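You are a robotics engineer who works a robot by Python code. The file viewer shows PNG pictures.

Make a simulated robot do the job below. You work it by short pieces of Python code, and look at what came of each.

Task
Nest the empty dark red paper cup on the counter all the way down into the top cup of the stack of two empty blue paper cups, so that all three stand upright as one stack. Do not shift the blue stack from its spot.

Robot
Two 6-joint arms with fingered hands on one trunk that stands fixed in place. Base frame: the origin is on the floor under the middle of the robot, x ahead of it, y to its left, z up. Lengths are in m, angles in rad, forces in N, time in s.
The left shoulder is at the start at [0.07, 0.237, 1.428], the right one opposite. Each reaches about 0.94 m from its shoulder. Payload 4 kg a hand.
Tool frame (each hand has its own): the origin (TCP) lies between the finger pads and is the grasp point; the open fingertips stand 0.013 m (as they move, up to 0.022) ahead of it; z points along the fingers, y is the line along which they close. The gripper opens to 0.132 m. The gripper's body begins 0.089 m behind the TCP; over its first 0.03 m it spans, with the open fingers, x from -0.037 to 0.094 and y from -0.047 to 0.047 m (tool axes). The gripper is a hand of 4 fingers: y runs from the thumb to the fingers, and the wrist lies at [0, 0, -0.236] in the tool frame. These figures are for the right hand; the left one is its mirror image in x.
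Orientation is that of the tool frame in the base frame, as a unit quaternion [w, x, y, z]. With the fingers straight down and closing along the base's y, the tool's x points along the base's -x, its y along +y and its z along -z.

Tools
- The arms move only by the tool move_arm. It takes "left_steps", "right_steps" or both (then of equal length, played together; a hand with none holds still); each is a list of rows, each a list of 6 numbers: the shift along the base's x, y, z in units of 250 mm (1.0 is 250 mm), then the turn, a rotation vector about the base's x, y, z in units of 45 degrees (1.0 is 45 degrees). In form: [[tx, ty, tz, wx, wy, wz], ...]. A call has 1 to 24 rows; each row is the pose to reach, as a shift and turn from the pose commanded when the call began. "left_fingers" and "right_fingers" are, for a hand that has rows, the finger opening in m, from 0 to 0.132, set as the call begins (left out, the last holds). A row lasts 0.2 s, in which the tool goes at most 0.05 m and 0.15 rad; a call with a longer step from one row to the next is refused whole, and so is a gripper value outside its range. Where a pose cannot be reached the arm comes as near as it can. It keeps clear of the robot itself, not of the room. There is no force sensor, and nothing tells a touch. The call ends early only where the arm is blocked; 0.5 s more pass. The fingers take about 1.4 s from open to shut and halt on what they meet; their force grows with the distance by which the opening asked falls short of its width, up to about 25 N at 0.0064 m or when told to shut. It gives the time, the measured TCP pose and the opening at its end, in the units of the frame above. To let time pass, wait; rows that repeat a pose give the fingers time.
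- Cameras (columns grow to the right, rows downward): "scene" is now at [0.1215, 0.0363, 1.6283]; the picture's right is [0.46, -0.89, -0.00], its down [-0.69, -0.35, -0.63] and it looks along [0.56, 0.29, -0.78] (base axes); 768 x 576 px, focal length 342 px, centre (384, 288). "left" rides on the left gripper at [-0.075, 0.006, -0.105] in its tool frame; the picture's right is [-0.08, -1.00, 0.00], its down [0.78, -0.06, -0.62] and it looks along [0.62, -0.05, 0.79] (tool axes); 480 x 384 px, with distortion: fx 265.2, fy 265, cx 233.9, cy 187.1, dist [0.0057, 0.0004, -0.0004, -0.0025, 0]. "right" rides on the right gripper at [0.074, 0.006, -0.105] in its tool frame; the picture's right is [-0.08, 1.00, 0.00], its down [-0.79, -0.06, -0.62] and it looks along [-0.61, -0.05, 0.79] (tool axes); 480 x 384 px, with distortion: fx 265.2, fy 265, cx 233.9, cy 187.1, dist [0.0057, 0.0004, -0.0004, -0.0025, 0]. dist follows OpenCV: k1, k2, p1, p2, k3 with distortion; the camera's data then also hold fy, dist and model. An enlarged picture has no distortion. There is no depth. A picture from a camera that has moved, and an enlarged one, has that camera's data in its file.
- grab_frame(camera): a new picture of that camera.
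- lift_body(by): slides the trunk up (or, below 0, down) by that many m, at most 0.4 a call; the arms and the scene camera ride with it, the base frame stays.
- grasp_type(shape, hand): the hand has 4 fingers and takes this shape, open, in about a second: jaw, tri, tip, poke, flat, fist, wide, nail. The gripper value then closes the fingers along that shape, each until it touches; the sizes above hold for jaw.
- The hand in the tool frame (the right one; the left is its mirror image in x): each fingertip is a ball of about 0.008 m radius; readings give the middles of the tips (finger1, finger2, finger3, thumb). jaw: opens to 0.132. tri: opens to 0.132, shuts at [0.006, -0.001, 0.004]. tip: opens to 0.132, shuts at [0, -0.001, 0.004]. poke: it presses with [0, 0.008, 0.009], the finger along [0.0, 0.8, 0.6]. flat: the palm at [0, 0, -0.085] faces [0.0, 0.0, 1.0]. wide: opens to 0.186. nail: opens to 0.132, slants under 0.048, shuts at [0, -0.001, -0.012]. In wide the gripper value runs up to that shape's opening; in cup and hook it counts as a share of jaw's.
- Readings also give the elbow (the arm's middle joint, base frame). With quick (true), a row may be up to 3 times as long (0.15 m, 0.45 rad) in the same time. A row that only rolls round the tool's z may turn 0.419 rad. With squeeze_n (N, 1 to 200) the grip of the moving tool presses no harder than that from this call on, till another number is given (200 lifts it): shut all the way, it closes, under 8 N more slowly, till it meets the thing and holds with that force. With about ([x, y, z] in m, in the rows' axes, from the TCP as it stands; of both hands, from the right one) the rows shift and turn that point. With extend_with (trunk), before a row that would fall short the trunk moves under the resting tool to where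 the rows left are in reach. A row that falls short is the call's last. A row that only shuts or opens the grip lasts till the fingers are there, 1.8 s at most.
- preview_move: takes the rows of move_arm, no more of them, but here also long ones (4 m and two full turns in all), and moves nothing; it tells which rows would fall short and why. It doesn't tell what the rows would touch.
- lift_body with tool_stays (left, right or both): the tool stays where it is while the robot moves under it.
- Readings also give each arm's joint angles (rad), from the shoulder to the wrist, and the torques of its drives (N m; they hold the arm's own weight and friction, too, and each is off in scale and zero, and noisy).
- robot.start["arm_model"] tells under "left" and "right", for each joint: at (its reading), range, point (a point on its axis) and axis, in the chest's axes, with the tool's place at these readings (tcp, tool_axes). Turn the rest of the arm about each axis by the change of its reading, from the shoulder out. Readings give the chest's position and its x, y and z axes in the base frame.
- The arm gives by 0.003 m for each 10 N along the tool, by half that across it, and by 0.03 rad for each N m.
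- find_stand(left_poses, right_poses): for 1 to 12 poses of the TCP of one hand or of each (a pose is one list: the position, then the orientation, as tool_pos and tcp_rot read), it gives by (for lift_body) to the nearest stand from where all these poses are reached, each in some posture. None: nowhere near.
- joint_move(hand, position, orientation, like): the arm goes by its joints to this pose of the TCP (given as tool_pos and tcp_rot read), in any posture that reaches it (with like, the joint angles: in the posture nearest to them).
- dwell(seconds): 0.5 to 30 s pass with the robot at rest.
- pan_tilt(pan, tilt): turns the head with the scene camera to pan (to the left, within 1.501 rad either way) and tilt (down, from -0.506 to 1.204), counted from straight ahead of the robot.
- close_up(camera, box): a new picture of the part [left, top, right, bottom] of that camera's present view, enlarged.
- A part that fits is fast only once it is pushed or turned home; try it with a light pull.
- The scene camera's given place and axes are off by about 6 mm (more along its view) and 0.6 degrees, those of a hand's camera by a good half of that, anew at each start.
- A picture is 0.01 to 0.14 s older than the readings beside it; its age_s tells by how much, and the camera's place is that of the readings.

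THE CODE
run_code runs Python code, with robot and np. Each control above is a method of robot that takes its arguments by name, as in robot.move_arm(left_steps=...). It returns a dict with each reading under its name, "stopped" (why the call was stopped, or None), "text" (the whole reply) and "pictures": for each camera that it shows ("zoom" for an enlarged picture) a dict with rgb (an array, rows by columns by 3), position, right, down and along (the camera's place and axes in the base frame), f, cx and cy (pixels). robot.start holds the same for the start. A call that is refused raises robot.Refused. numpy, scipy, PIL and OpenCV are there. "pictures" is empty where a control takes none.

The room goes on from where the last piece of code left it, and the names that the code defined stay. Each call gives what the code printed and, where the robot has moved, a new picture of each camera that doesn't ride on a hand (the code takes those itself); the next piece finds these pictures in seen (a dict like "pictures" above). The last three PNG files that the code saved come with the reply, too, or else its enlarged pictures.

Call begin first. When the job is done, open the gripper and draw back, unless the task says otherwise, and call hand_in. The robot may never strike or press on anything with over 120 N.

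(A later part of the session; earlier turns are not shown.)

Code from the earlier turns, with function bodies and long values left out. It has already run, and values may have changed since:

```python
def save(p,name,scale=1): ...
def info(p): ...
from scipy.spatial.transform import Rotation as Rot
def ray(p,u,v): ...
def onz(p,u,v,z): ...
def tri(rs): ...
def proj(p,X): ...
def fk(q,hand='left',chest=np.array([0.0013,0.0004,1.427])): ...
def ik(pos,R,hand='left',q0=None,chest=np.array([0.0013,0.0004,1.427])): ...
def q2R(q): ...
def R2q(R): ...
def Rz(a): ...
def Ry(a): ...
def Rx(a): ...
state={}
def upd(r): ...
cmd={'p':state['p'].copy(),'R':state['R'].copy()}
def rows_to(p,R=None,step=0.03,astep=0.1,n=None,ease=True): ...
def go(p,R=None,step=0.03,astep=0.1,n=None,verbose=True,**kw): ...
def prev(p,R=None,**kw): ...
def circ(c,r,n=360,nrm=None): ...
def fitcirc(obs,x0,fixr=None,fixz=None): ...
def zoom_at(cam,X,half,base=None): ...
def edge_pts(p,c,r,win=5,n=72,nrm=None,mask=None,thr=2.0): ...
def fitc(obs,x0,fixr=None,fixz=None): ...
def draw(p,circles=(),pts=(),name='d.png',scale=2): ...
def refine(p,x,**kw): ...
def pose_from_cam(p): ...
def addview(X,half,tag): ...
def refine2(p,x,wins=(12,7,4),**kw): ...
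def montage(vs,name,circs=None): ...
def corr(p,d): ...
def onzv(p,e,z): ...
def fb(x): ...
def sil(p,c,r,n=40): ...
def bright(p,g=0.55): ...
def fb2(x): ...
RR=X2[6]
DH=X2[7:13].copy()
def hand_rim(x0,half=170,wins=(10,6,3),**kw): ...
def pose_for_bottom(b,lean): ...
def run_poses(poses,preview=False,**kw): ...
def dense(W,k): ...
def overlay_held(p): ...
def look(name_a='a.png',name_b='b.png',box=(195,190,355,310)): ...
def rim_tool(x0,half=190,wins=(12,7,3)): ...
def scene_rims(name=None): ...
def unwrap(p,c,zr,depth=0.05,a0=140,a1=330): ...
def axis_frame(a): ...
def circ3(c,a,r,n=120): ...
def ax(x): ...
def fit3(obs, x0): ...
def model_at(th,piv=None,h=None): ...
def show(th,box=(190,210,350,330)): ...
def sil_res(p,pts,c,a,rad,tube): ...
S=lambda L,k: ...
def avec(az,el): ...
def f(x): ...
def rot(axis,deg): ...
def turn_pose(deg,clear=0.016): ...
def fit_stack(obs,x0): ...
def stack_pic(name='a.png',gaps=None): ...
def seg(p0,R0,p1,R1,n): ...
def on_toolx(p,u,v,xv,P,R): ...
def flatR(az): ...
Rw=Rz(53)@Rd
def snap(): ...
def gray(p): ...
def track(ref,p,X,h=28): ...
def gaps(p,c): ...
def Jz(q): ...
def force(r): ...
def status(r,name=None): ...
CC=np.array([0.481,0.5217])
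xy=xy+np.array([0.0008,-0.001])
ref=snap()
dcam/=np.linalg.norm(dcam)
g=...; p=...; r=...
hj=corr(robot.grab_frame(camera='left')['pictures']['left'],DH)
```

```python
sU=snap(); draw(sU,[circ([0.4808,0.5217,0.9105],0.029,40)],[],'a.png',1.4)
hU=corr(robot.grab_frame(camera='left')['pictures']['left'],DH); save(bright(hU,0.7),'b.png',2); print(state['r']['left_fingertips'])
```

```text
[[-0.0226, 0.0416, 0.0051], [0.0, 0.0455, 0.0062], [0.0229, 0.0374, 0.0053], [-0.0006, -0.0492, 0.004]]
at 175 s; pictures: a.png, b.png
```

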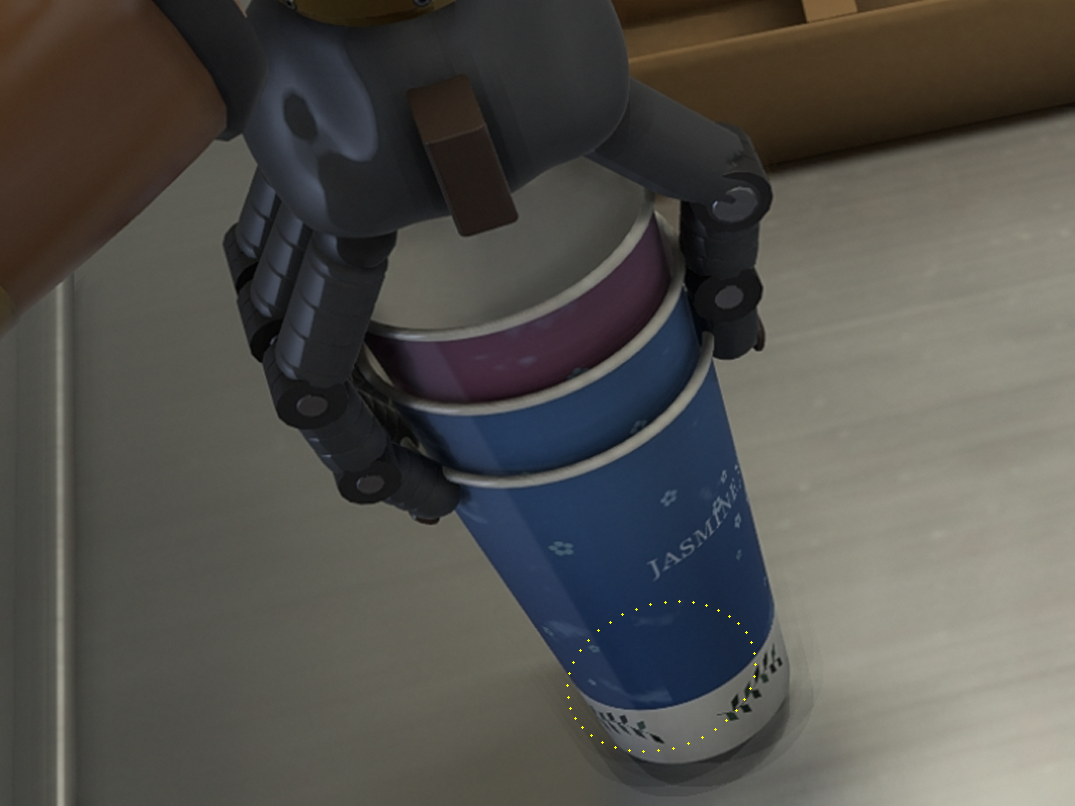

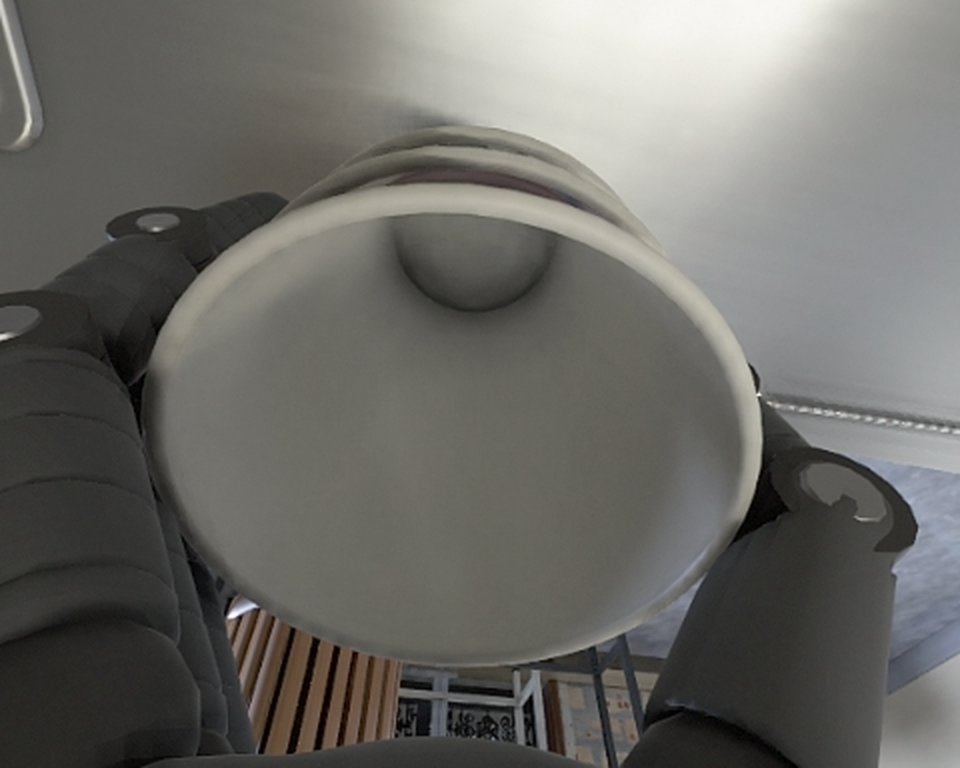

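```python
obs=[(sU,'red',S([(654,205),(620,265),(550,315),(470,338),(400,340)],1.4)),
(sU,'mid',S([(685,275),(650,338),(580,387),(500,412),(430,412)],1.4)),
(sU,'low',S([(713,355),(680,413),(620,458),(540,486),(470,486)],1.4)),
(sU,'base',S([(790,685),(768,728),(725,756),(680,764),(635,754)],1.4)),
(hU,'red',S([(142,420),(165,325),(260,227),(430,182),(600,212),(720,312),(762,440),(720,570),(600,647),(470,666),(300,632),(185,540)],2))]
xu,e_=fit_stack(obs,[0.475,0.505,0.917,0.03,0.12,0.027,0.027]); print(xu.round(4),e_)
UA=ax(xu[3:5]); UB=xu[:3].copy(); print(np.degrees(np.arccos(UA[2])))
cs=[circ3(UB,UA,0.029,50)]+[circ3(UB+UA*d,UA,0.045,70) for d in np.cumsum([0.1345,xu[5],xu[6]])]
draw(sU,cs,[],'a.png',1.4); draw(hU,cs,[],'b.png',2)
Rc=Rot.align_vectors([[0,0,1.]],[UA])[0].as_matrix()
off=Rc@(UB-cmd['p']); Rs=Rc@cmd['R']; tgt=np.array([0.4808,0.5217,0.918])-off; print(tgt,off)
prev(tgt,Rs,n=6)
```

```text
[0.4777 0.5025 0.9179 0.0323 0.1391 0.0272 0.0256] 0.00037979309148492805
8.127914203051207
[0.47848064 0.52130452 1.05179717] [ 0.00231936  0.00039548 -0.13379717]
every row is in reach
left fingertips at the last pose, as now bent (base frame): [[0.458, 0.567, 1.054], [0.442, 0.55, 1.05], [0.433, 0.529, 1.047], [0.518, 0.494, 1.046]]
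at 175 s; pictures: scene, a.png, b.png
```

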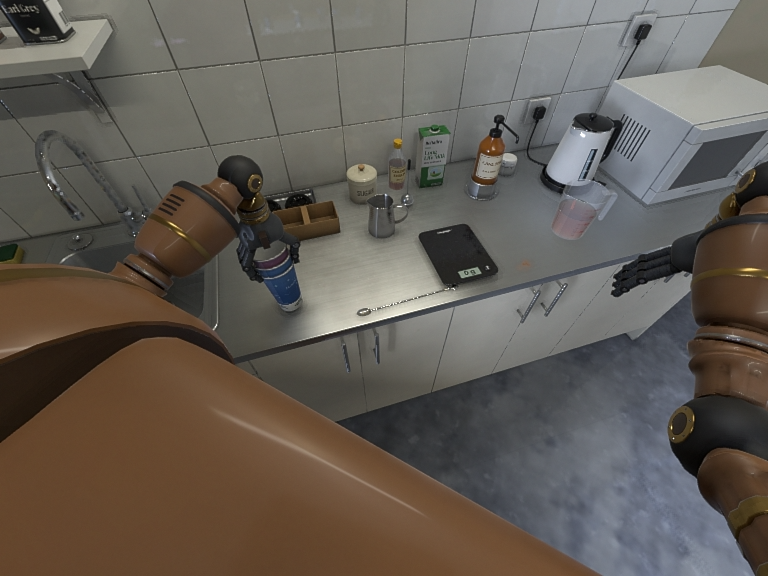

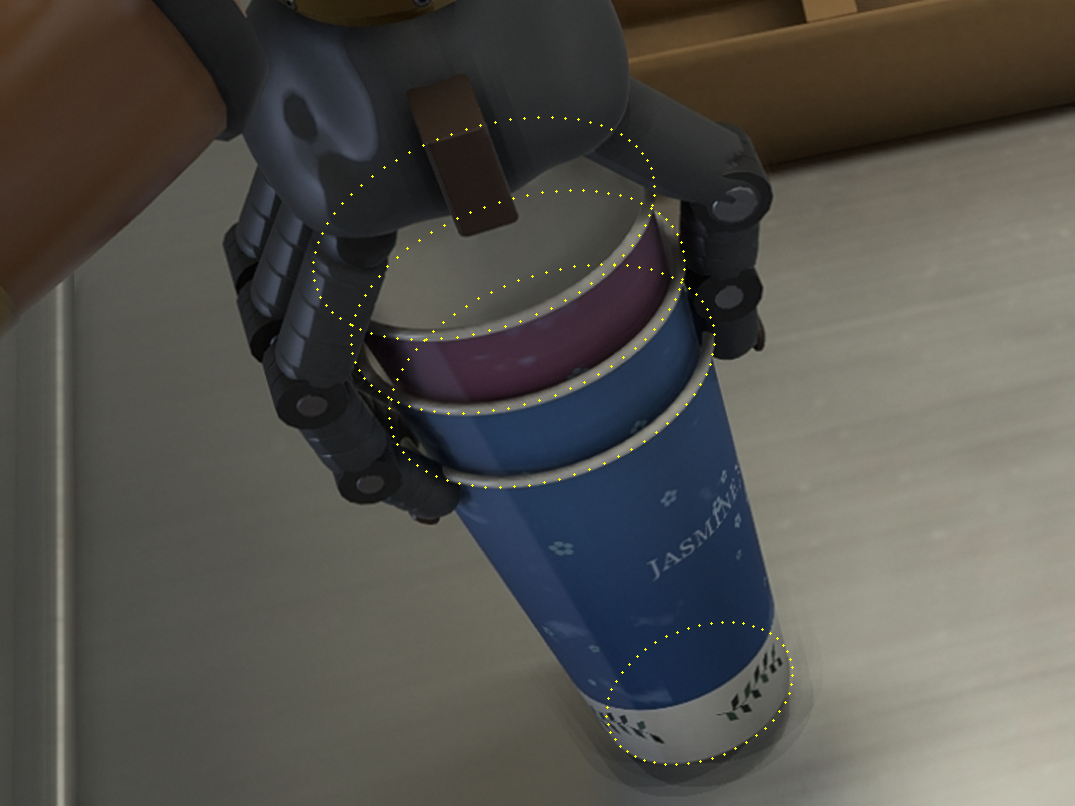

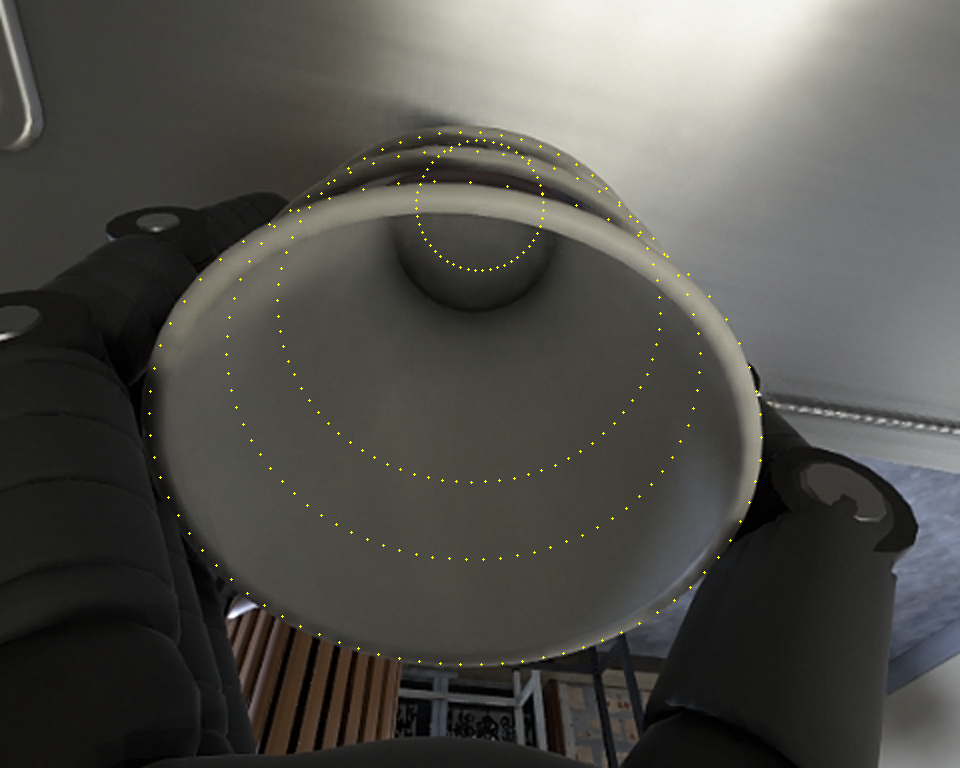

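```python
r=go(tgt,Rs,n=6)
sU=snap(); B=np.array([0.4808,0.5217,0.918]); cs=[circ(B,0.029,50)]+[circ(B+[0,0,d],0.045,70) for d in np.cumsum([0.1345,0.027,0.027])]
draw(sU,cs,[],'a.png',1.4)
hU=corr(robot.grab_frame(camera='left')['pictures']['left'],DH); draw(bright(hU,0.7),cs,[],'b.png',2); print(r['left_fingertips'])
```

```text
pos [0.4792 0.5229 1.0546] err [0.0007 0.0016 0.0028] roterr [ 0.004 -0.002  0.002] w 0.0728 q [ 0.138  0.855  0.     1.73   0.73  -1.792  2.588] chest [0.0003 0.     1.4543]
[[-0.0226, 0.0416, 0.0051], [0.0, 0.0455, 0.0062], [0.0228, 0.0385, 0.0056], [-0.0006, -0.0492, 0.004]]
at 177 s; pictures: scene, a.png, b.png
```

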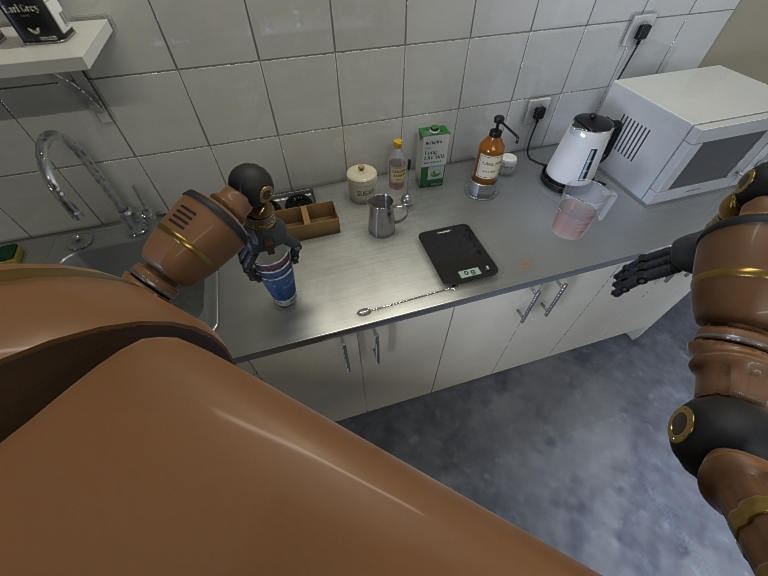

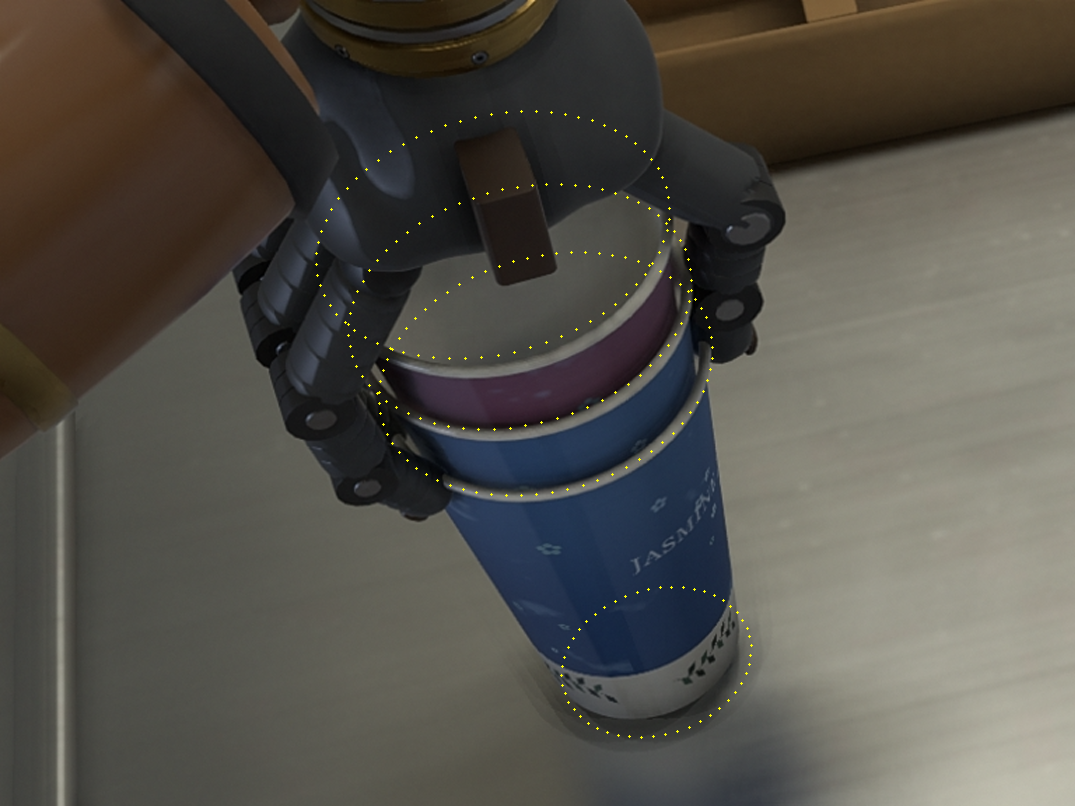

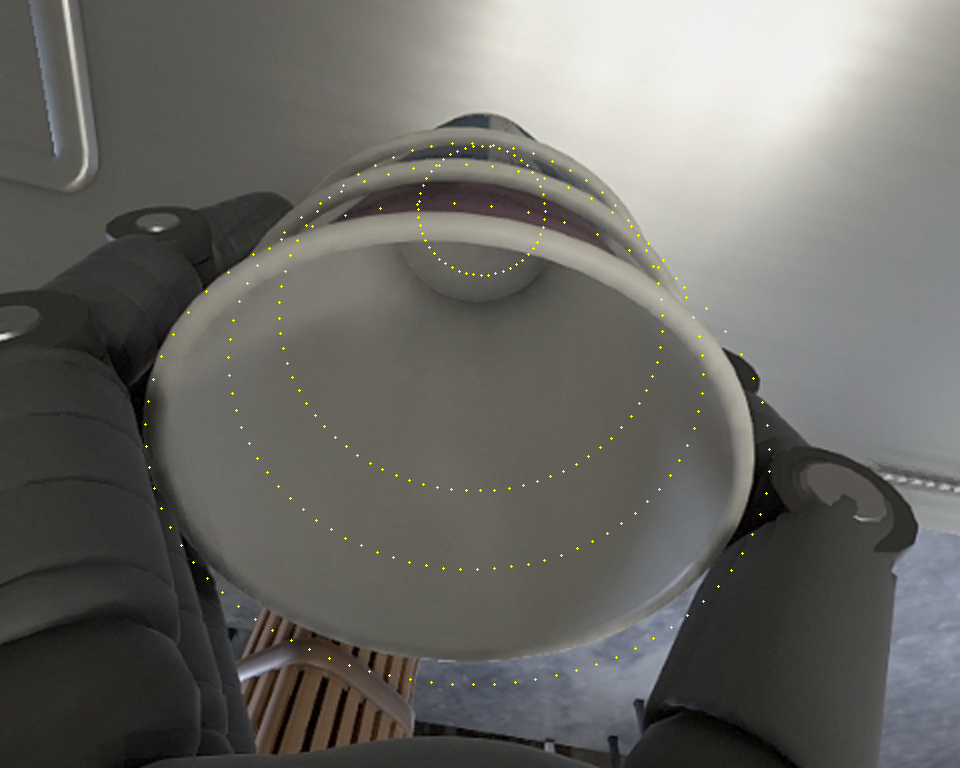

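```python
obs=[(sU,'red',S([(673,250),(640,305),(570,352),(490,377),(420,373)],1.4)),
(sU,'mid',S([(693,300),(660,368),(590,417),(510,440),(440,436)],1.4)),
(sU,'low',S([(711,365),(680,425),(620,472),(530,500),(470,496)],1.4)),
(sU,'base',S([(739,640),(720,682),(680,709),(632,719),(590,708)],1.4)),
(hU,'red',S([(146,420),(175,322),(280,245),(440,211),(600,247),(715,345),(754,460),(715,570),(600,643),(470,660),(300,622),(190,535)],2))]
xu,e_=fit_stack(obs,[0.485,0.528,0.917,-0.03,-0.03,0.027,0.027]); print(xu.round(4),e_)
UA=ax(xu[3:5]); UB=xu[:3].copy(); print(np.degrees(np.arccos(UA[2])))
Rc=Rot.align_vectors([[0,0,1.]],[UA])[0].as_matrix()
off=Rc@(UB-cmd['p']); Rs=Rc@cmd['R']; tgt=np.array([0.4808,0.5217,0.9145])-off; print(tgt,off)
r=go(tgt,Rs,n=4)
sU=snap(); B=np.array([0.4808,0.5217,0.9145]); cs=[circ(B,0.029,50)]+[circ(B+[0,0,d],0.045,70) for d in np.cumsum([0.1345,0.027,0.027])]
draw(sU,cs,[],'a.png',1.4)
hU=corr(robot.grab_frame(camera='left')['pictures']['left'],DH); draw(bright(hU,0.7),cs,[],'b.png',2); print(r['left_fingertips'])
```

```text
[ 0.4861  0.5297  0.9176 -0.0343 -0.0447  0.0256  0.0258] 0.00046115776303778
3.224946465075154
[0.47782017 0.51932201 1.04909527] [ 0.00297983  0.00237799 -0.13459527]
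pos [0.4779 0.5216 1.0511] err [0.0001 0.0023 0.002 ] roterr [ 0.003 -0.003  0.002] w 0.0728 q [ 0.164  0.845  0.     1.688  0.764 -1.817  2.562] chest [0.0002 0.0002 1.4543]
[[-0.0226, 0.0416, 0.0051], [0.0, 0.0455, 0.0062], [0.0228, 0.0385, 0.0056], [-0.0006, -0.0492, 0.004]]
at 179 s; pictures: scene, a.png, b.png
```

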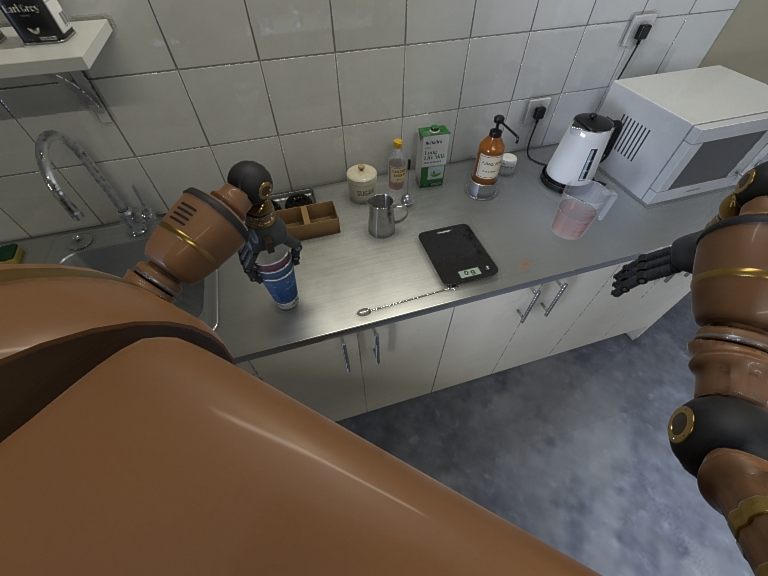

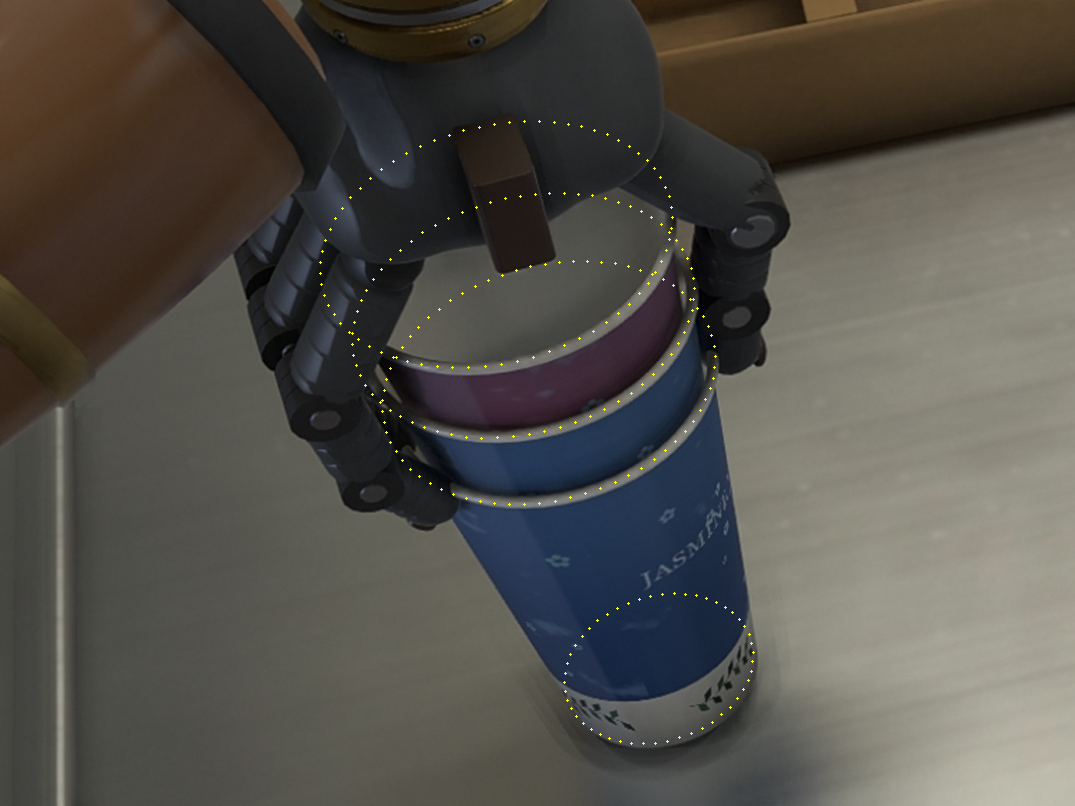

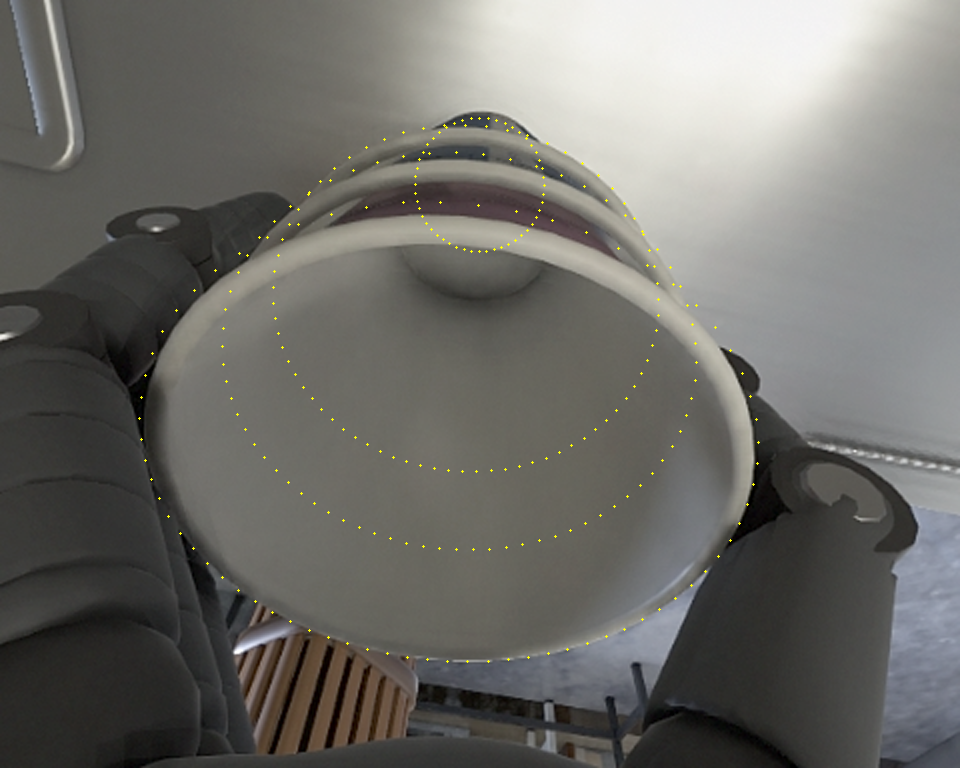

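```python
r=go(cmd['p']-[0,0,0.003],n=3)
r=go(cmd['p'],n=2,left_fingers=0.125)
r=go(cmd['p']+[0,0,0.02],n=4)
r=go([0.4805,0.5195,1.14],Rw,step=0.012)
z,e,x,t=rim_tool([0.481,0.5217,1.099],half=160); draw(z,[circ(x[:3],RR,90)],e,'b.png')
p=snap(); g=gaps(p,x[:2]); print(g,np.diff(g)); draw(p,[circ([0.4808,0.5217,0.9105],0.029,40)],[],'a.png',1.4)
```

```text
pos [0.4771 0.5203 1.0482] err [-0.0007  0.001   0.0021] roterr [ 0.004 -0.005  0.002] w 0.0728 q [ 0.159  0.841  0.     1.686  0.759 -1.812  2.562] chest [0.0002 0.0001 1.4543]
pos [0.4771 0.5201 1.0484] err [-0.0007  0.0008  0.0023] roterr [ 0.004 -0.005  0.002] w 0.1257 q [ 0.159  0.841  0.     1.686  0.761 -1.81   2.562] chest [0.0001 0.     1.4543]
pos [0.4775 0.52   1.0681] err [-0.0003  0.0007  0.002 ] roterr [ 0.004 -0.005  0.002] w 0.1254 q [ 0.175  0.874  0.     1.714  0.799 -1.841  2.583] chest [0.0002 0.0001 1.4543]
pos [0.4797 0.5197 1.1402] err [-0.0008  0.0002  0.0002] roterr [ 0.003  0.004 -0.   ] w 0.1254 q [ 0.274  0.993  0.     1.721  1.031 -1.927  2.628] chest [0.0003 0.     1.4543]
rim [0.4786 0.521  1.0975 0.045 ] 0.00013 68 in tool [0.0001 0.0016 0.0425] tool by cam [0.4801 0.52   1.14  ]
[1.0445 1.0712 1.0988] [0.0267 0.0276]
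at 185 s; pictures: scene, b.png, a.png
```

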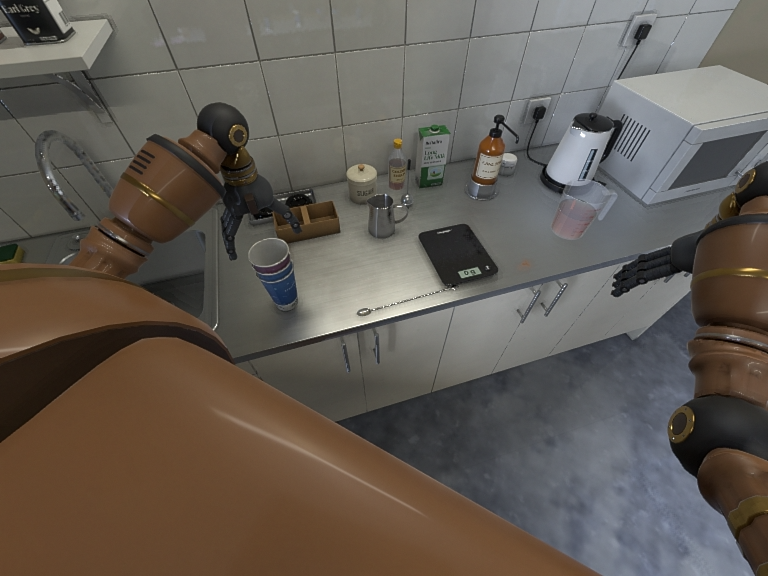

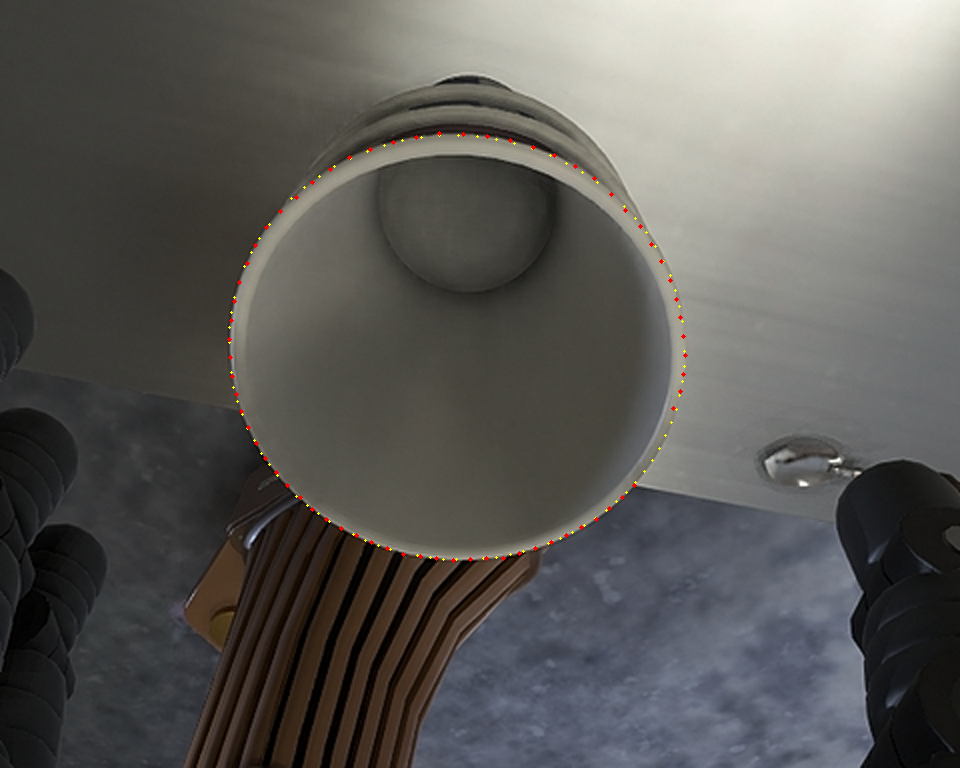

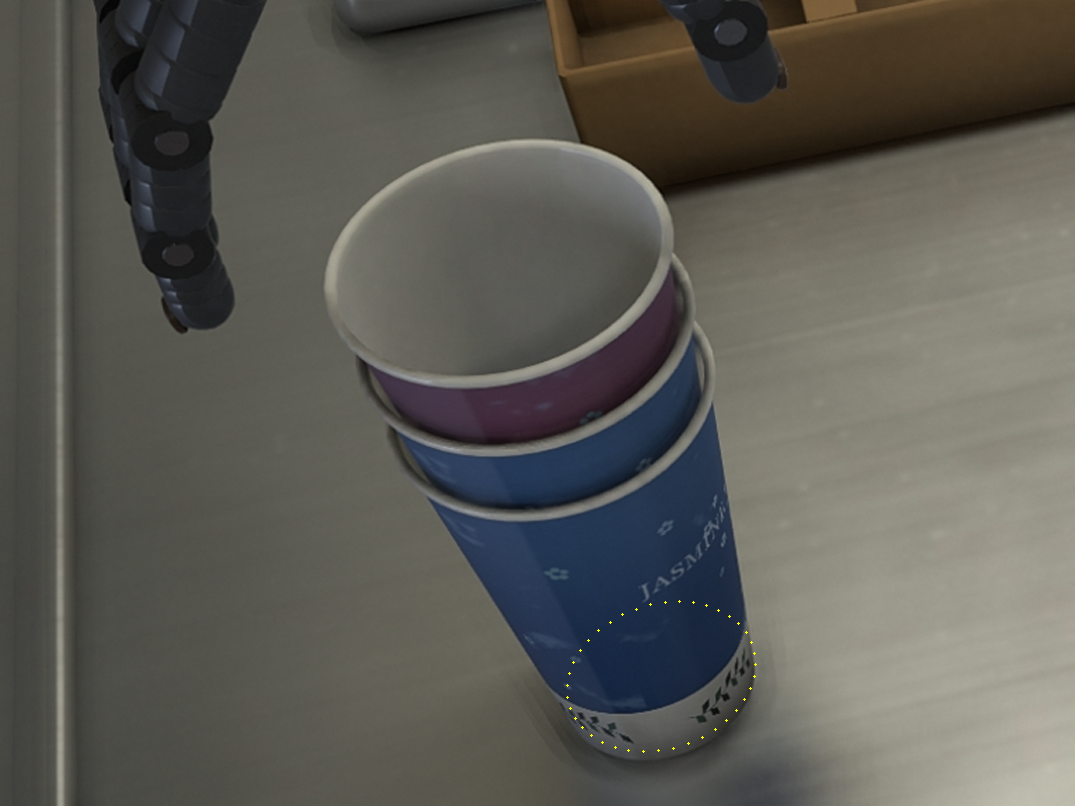

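```python
from scipy.optimize import brentq
caps={'f1':([(-0.023,0.029,-0.0895),(-0.023,0.032,-0.0395),(-0.023,0.0135,-0.0097),(-0.023,-0.004,0.002)],[0.0095,0.009,0.008]),
'f2':([(0,0.029,-0.0895),(0,0.038,-0.040),(0,0.023,-0.008),(0,0.0068,0.0066)],[0.0095,0.009,0.008]),
'th':([(0,-0.029,-0.090),(0,-0.039,-0.039),(0,-0.0165,-0.015),(0,-0.005,0.002)],[0.0105,0.010,0.009])}
def touch(name,al,yc,rin):
    P,rad=caps[name]; P=np.array(P)@Rx(al).T; best=(-1,None,None)
    for i in range(3):
        for s_ in np.linspace(0,1,200):
            c=P[i]+(P[i+1]-P[i])*s_; rho=np.hypot(c[0],c[1]-yc); d=rin-rho
            if abs(d)<rad[i]:
                zz=c[2]+np.sqrt(rad[i]**2-d*d)
                if zz>best[0]: 
                    u=np.array([c[0],c[1]-yc])/rho; best=(zz,np.r_[u*d,zz-c[2]]/rad[i],(i,round(s_,2),np.r_[u*rin,zz]))
    return best
for rin in (0.0415,0.040):
  for al in (-12,-8,-4,0,4,8):
    f=lambda yc: max(touch('f1',al,yc,rin)[0],touch('f2',al,yc,rin)[0])-touch('th',al,yc,rin)[0]
    try: yc=brentq(f,-0.006+al*0.0004,0.012+al*0.0004)
    except Exception as ex: print(al,'no'); continue
    T={k:touch(k,al,yc,rin) for k in caps}
    fk_=max(('f1','f2'),key=lambda k:T[k][0]); n1=T[fk_][1]; n2=T['th'][1]; a1=1/n1[1]; a2=-1/n2[1]
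    line=(a1*n1[2]*T[fk_][2][2][1]+a2*n2[2]*T['th'][2][2][1])/(a1*n1[2]+a2*n2[2])
    print(rin,al,'yc',round(yc,4),{k:(round(v[0],4),v[2][:2]) for k,v in T.items()},'load line',round(line,4),'Fr/F',round(1/(a1*n1[2]+a2*n2[2]),2))
```

```text
0.0415 -12 yc -0.0085 {'f1': (np.float64(-0.0202), (1, np.float64(0.69))), 'f2': (np.float64(-0.0251), (1, np.float64(0.58))), 'th': (np.float64(-0.0202), (0, np.float64(1.0)))} load line -0.0331 Fr/F 0.34
0.0415 -8 yc -0.0054 {'f1': (np.float64(-0.0227), (1, np.float64(0.57))), 'f2': (np.float64(-0.0274), (1, np.float64(0.44))), 'th': (np.float64(-0.0227), (1, np.float64(0.14)))} load line -0.0227 Fr/F 0.6
0.0415 -4 yc -0.0021 {'f1': (np.float64(-0.0243), (1, np.float64(0.45))), 'f2': (np.float64(-0.0288), (1, np.float64(0.32))), 'th': (np.float64(-0.0243), (1, np.float64(0.2)))} load line -0.0177 Fr/F 0.62
0.0415 0 yc 0.0015 {'f1': (np.float64(-0.0254), (1, np.float64(0.35))), 'f2': (np.float64(-0.0295), (1, np.float64(0.21))), 'th': (np.float64(-0.0254), (1, np.float64(0.28)))} load line -0.0126 Fr/F 0.64
0.0415 4 yc 0.0052 {'f1': (np.float64(-0.0259), (1, np.float64(0.25))), 'f2': (np.float64(-0.0295), (1, np.float64(0.11))), 'th': (np.float64(-0.0259), (1, np.float64(0.37)))} load line -0.0076 Fr/F 0.65
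0.0415 8 yc 0.0089 {'f1': (np.float64(-0.0258), (1, np.float64(0.16))), 'f2': (np.float64(-0.0282), (0, np.float64(1.0))), 'th': (np.float64(-0.0258), (1, np.float64(0.46)))} load line -0.0029 Fr/F 0.65
0.04 -12 yc -0.007 {'f1': (np.float64(-0.0184), (1, np.float64(0.75))), 'f2': (np.float64(-0.0251), (1, np.float64(0.58))), 'th': (np.float64(-0.0184), (1, np.float64(0.19)))} load line -0.026 Fr/F 0.56
0.04 -8 yc -0.0042 {'f1': (np.float64(-0.0205), (1, np.float64(0.64))), 'f2': (np.float64(-0.0264), (1, np.float64(0.47))), 'th': (np.float64(-0.0205), (1, np.float64(0.24)))} load line -0.0225 Fr/F 0.59
0.04 -4 yc -0.0011 {'f1': (np.float64(-0.0221), (1, np.float64(0.53))), 'f2': (np.float64(-0.0273), (1, np.float64(0.36))), 'th': (np.float64(-0.0221), (1, np.float64(0.3)))} load line -0.0181 Fr/F 0.62
0.04 0 yc 0.0022 {'f1': (np.float64(-0.0231), (1, np.float64(0.43))), 'f2': (np.float64(-0.0277), (1, np.float64(0.27))), 'th': (np.float64(-0.0231), (1, np.float64(0.38)))} load line -0.0133 Fr/F 0.65
0.04 4 yc 0.0056 {'f1': (np.float64(-0.0236), (1, np.float64(0.34))), 'f2': (np.float64(-0.0276), (1, np.float64(0.17))), 'th': (np.float64(-0.0236), (1, np.float64(0.46)))} load line -0.0085 Fr/F 0.65
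0.04 8 yc 0.0091 {'f1': (np.float64(-0.0235), (1, np.float64(0.25))), 'f2': (np.float64(-0.0268), (1, np.float64(0.09))), 'th': (np.float64(-0.0235), (1, np.float64(0.55)))} load line -0.0028 Fr/F 0.65
at 185 s; pictures: none, as the robot has not moved
```

```python
Rp=Rw@Rx(4.5)
xy=np.array([0.4846,0.5163])
r=go([*xy,1.135],Rp,n=3,left_fingers=0.0,squeeze_n=15); r=go(cmd['p'],n=5); print(r['left_fingertips'])
r=go([*xy,1.10],Rp,step=0.01)
taus=[]
for zz in (1.092,1.086,1.082):
    r=go([*xy,zz],Rp,n=2); taus.append(np.array(r['left_joint torques'])[[0,1,3]])
tau0=np.mean(taus,0); print(np.array(taus))
CC=np.array([0.479,0.521]); ref=snap(); dcam=np.array(ref['position'][:2])-CC; dcam/=np.linalg.norm(dcam)
Xb=np.r_[CC+Rz(-35)[:2,:2]@dcam*0.030,0.922]; Xf=np.r_[CC+Rz(-25)[:2,:2]@dcam*0.039,1.014]
g=gaps(ref,CC); print(g,np.diff(g)); draw(ref,[circ([0.4808,0.5217,0.9105],0.029,40)],[proj(ref,Xb)[0],proj(ref,Xf)[0]],'a.png',1.4)
hj=corr(robot.grab_frame(camera='left')['pictures']['left'],DH); save(bright(hj,0.7),'b.png',2)
```

```text
pos [0.4838 0.518  1.1361] err [-0.0008  0.0017  0.0011] roterr [0.002 0.005 0.   ] w 0.1057 q [ 0.213  1.058  0.     1.73   1.131 -1.796  2.649] chest [0.0003 0.0002 1.4543]
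pos [0.4838 0.518  1.1363] err [-0.0008  0.0017  0.0013] roterr [0.002 0.005 0.   ] w 0.0586 q [ 0.213  1.058  0.     1.73   1.131 -1.796  2.649] chest [0.0002 0.0001 1.4543]
[[-0.0229, 0.0322, 0.005], [0.0, 0.0324, 0.0051], [0.0234, 0.0351, 0.0049], [0.0002, -0.0434, 0.0032]]
pos [0.4851 0.5191 1.1012] err [0.0005 0.0028 0.0012] roterr [0.002 0.    0.002] w 0.0151 q [ 0.166  1.012  0.     1.705  1.072 -1.738  2.621] chest [0.0002 0.0002 1.4543]
pos [0.4844 0.5179 1.0935] err [-0.0002  0.0016  0.0015] roterr [0.002 0.    0.002] w 0.0001 q [ 0.157  1.002  0.     1.7    1.059 -1.728  2.616] chest [0.0003 0.0002 1.4543]
pos [0.4843 0.5182 1.0871] err [-0.0003  0.0019  0.0011] roterr [0.004 0.001 0.002] w 0.0001 q [ 0.148  0.997  0.     1.695  1.051 -1.717  2.609] chest [0.0003 0.0001 1.4543]
pos [0.4854 0.5181 1.0835] err [0.0008 0.0018 0.0015] roterr [ 0.003 -0.002  0.002] w 0.0001 q [ 0.15   0.986  0.     1.686  1.04  -1.717  2.602] chest [0.0002 0.0002 1.4543]
[[11.24 18.05  2.08]
 [11.13 18.06  2.  ]
 [12.04 17.15  1.72]]
[1.0443 1.0711 1.0989] [0.0268 0.0278]
at 192 s; pictures: scene, a.png, b.png
```

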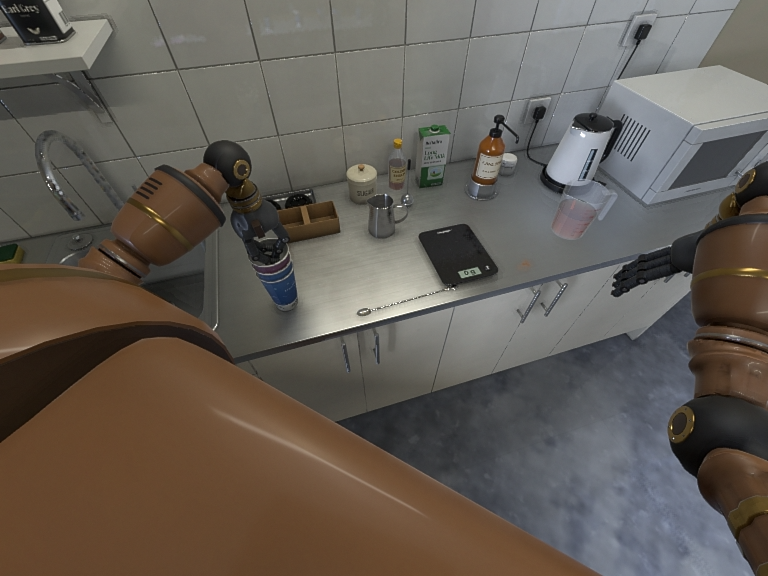

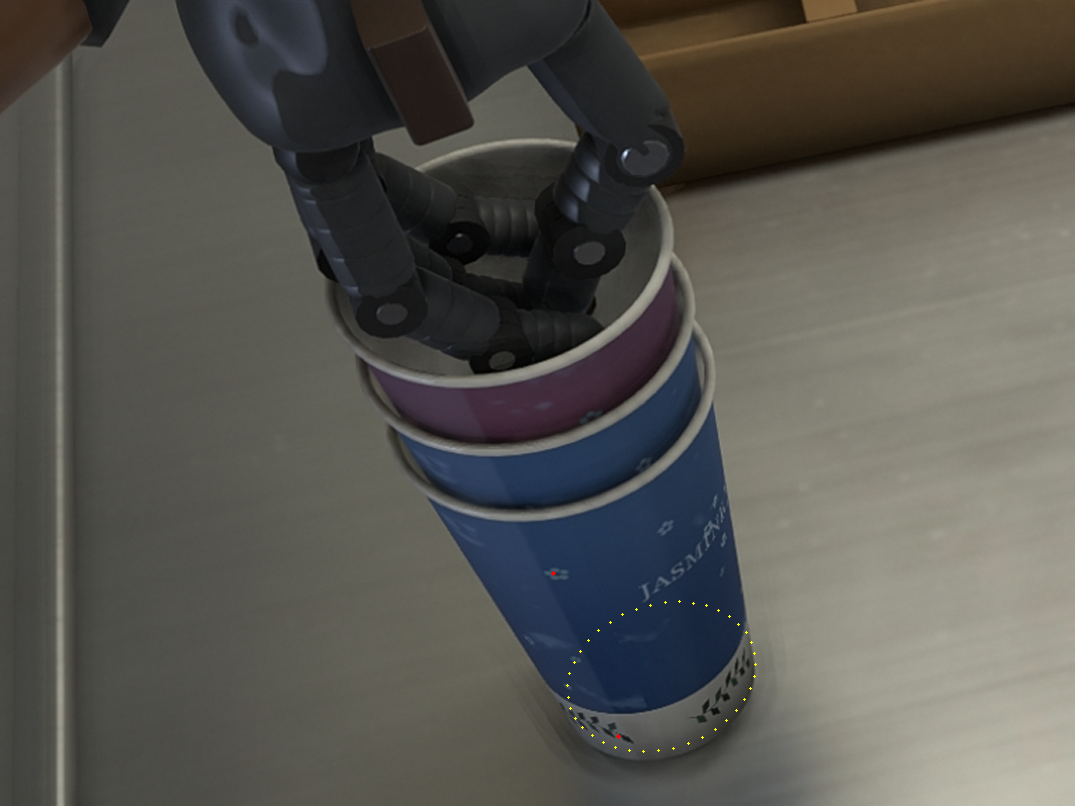

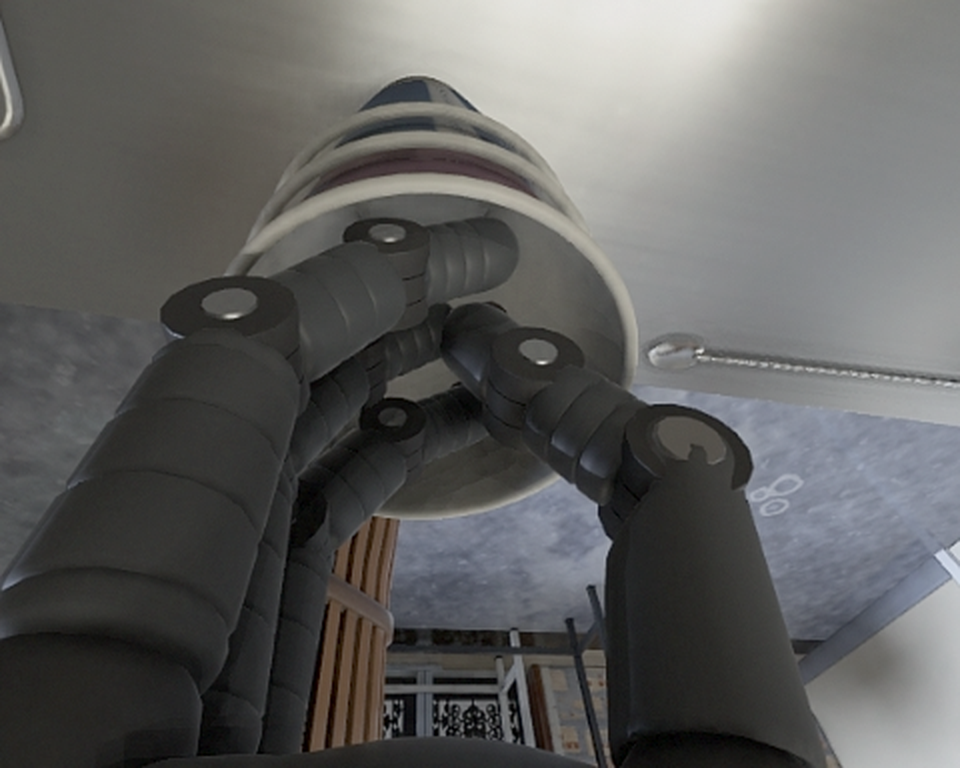

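```python
def status2(r):
    p=snap(); db,mb=track(ref,p,Xb); df,mf=track(ref,p,Xf,20); g=gaps(p,CC); F=force(r)
    print(f"t {r['clock']} cmd {cmd['p'][2]:.4f} pos {state['p']} F {F:.1f} base {db.round(1)} {mb:.2f} flower {df.round(1)} {mf:.2f} rims {g} gaps {None if g is None else (np.diff(g)*1000).round(1)}")
    bad=(np.linalg.norm(db-df)>3.5) or np.linalg.norm(db)>8 or g is None
    return F,bad,g,p
backed=False
for zz in (1.079,1.0765,1.075,1.0735,1.072,1.0705,1.069,1.0675,1.066):
    r=go([*xy,zz],Rp,n=1,verbose=False); F,bad,g,p=status2(r)
    if bad:
        r=go([*xy,1.079],Rp,n=1); status2(r); print('backed off'); backed=True; break
    if F>6.5: break
draw(p,[],[],'a.png',1.4); print(r['left_fingertips'])
hj=corr(robot.grab_frame(camera='left')['pictures']['left'],DH); save(bright(hj,0.7),'b.png',2)
if not backed:
    for i in range(3):
        r=robot.dwell(seconds=0.6); upd(r); F,bad,g,p=status2(r)
        if bad: break
    r=go([*xy,1.080],Rp,n=1); F,bad,g,p=status2(r); draw(p,[],[],'c.png',1.4)
```

```text
t 192.6 cmd 1.0790 pos [0.4842 0.5171 1.081 ] F 0.1 base [-0.  0.] 1.00 flower [-0.  0.] 0.99 rims [1.0443 1.0711 1.0989] gaps [26.8 27.8]
t 193.3 cmd 1.0765 pos [0.4847 0.5177 1.0778] F -0.5 base [0. 0.] 1.00 flower [0.1 0. ] 0.99 rims [1.0441 1.071  1.0988] gaps [26.9 27.8]
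t 193.7 cmd 1.0750 pos [0.4842 0.5169 1.0768] F 0.2 base [0.1 0.1] 0.99 flower [0.1 0.1] 0.98 rims [1.0441 1.0709 1.0986] gaps [26.8 27.7]
t 194.1 cmd 1.0735 pos [0.484  0.5182 1.0755] F -0.6 base [-0.   0.1] 1.00 flower [-0.  0.] 0.99 rims [1.0442 1.071  1.0988] gaps [26.8 27.8]
t 194.7 cmd 1.0720 pos [0.4853 0.5171 1.0733] F -0.2 base [ 0.4 -0.4] 0.98 flower [ 0.4 -0.3] 0.98 rims [1.0448 1.0716 1.0993] gaps [26.8 27.7]
t 195.4 cmd 1.0705 pos [0.4843 0.5178 1.0726] F 0.6 base [ 0.8 -0.4] 0.96 flower [ 0.7 -0.3] 0.98 rims [1.0445 1.0712 1.0991] gaps [26.7 27.9]
t 196.2 cmd 1.0690 pos [0.4833 0.5183 1.0713] F 3.0 base [-0.4 -0.3] 1.00 flower [-0.3 -0.3] 0.99 rims [1.0448 1.0709 1.0988] gaps [26.1 27.9]
t 198.0 cmd 1.0675 pos [0.4826 0.5174 1.0709] F 4.0 base [ 1.8 -0.2] 0.97 flower [ 1.6 -0.2] 0.97 rims [1.0442 1.0704 1.0981] gaps [26.2 27.7]
t 199.7 cmd 1.0660 pos [0.4824 0.5172 1.0705] F 6.0 base [ 3.4 -0.2] 0.93 flower [ 2.8 -0.2] 0.94 rims [1.044  1.0704 1.0982] gaps [26.4 27.8]
[[-0.023, -0.0028, 0.0018], [-0.0008, 0.0098, 0.0078], [0.0235, -0.0031, 0.0022], [0.0002, 0.0002, -0.0006]]
t 203.2 cmd 1.0660 pos [0.4822 0.5171 1.0705] F 6.3 base [3.4 0.2] 0.93 flower [2.3 0.2] 0.94 rims [1.0437 1.0701 1.098 ] gaps [26.4 27.9]
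t 204.8 cmd 1.0660 pos [0.4823 0.5171 1.0705] F 6.0 base [2.1 0.3] 0.96 flower [1.9 0.3] 0.94 rims [1.0436 1.07   1.0978] gaps [26.4 27.8]
t 206.3 cmd 1.0660 pos [0.4822 0.5171 1.0704] F 6.4 base [1.2 0.2] 0.95 flower [1.1 0.2] 0.95 rims [1.0437 1.07   1.0977] gaps [26.3 27.7]
pos [0.4849 0.518  1.0809] err [0.0003 0.0017 0.0009] roterr [ 0.005 -0.001  0.001] w 0.0001 q [ 0.148  0.981  0.     1.686  1.035 -1.716  2.601] chest [ 0.0002 -0.      1.4544]
t 208.0 cmd 1.0800 pos [0.4849 0.518  1.0809] F 0.4 base [ 3.3 -0.3] 0.98 flower [ 3.8 -0.3] 0.91 rims [1.0435 1.0703 1.0982] gaps [26.8 27.9]
at 208 s; pictures: scene, a.png, b.png, c.png
```

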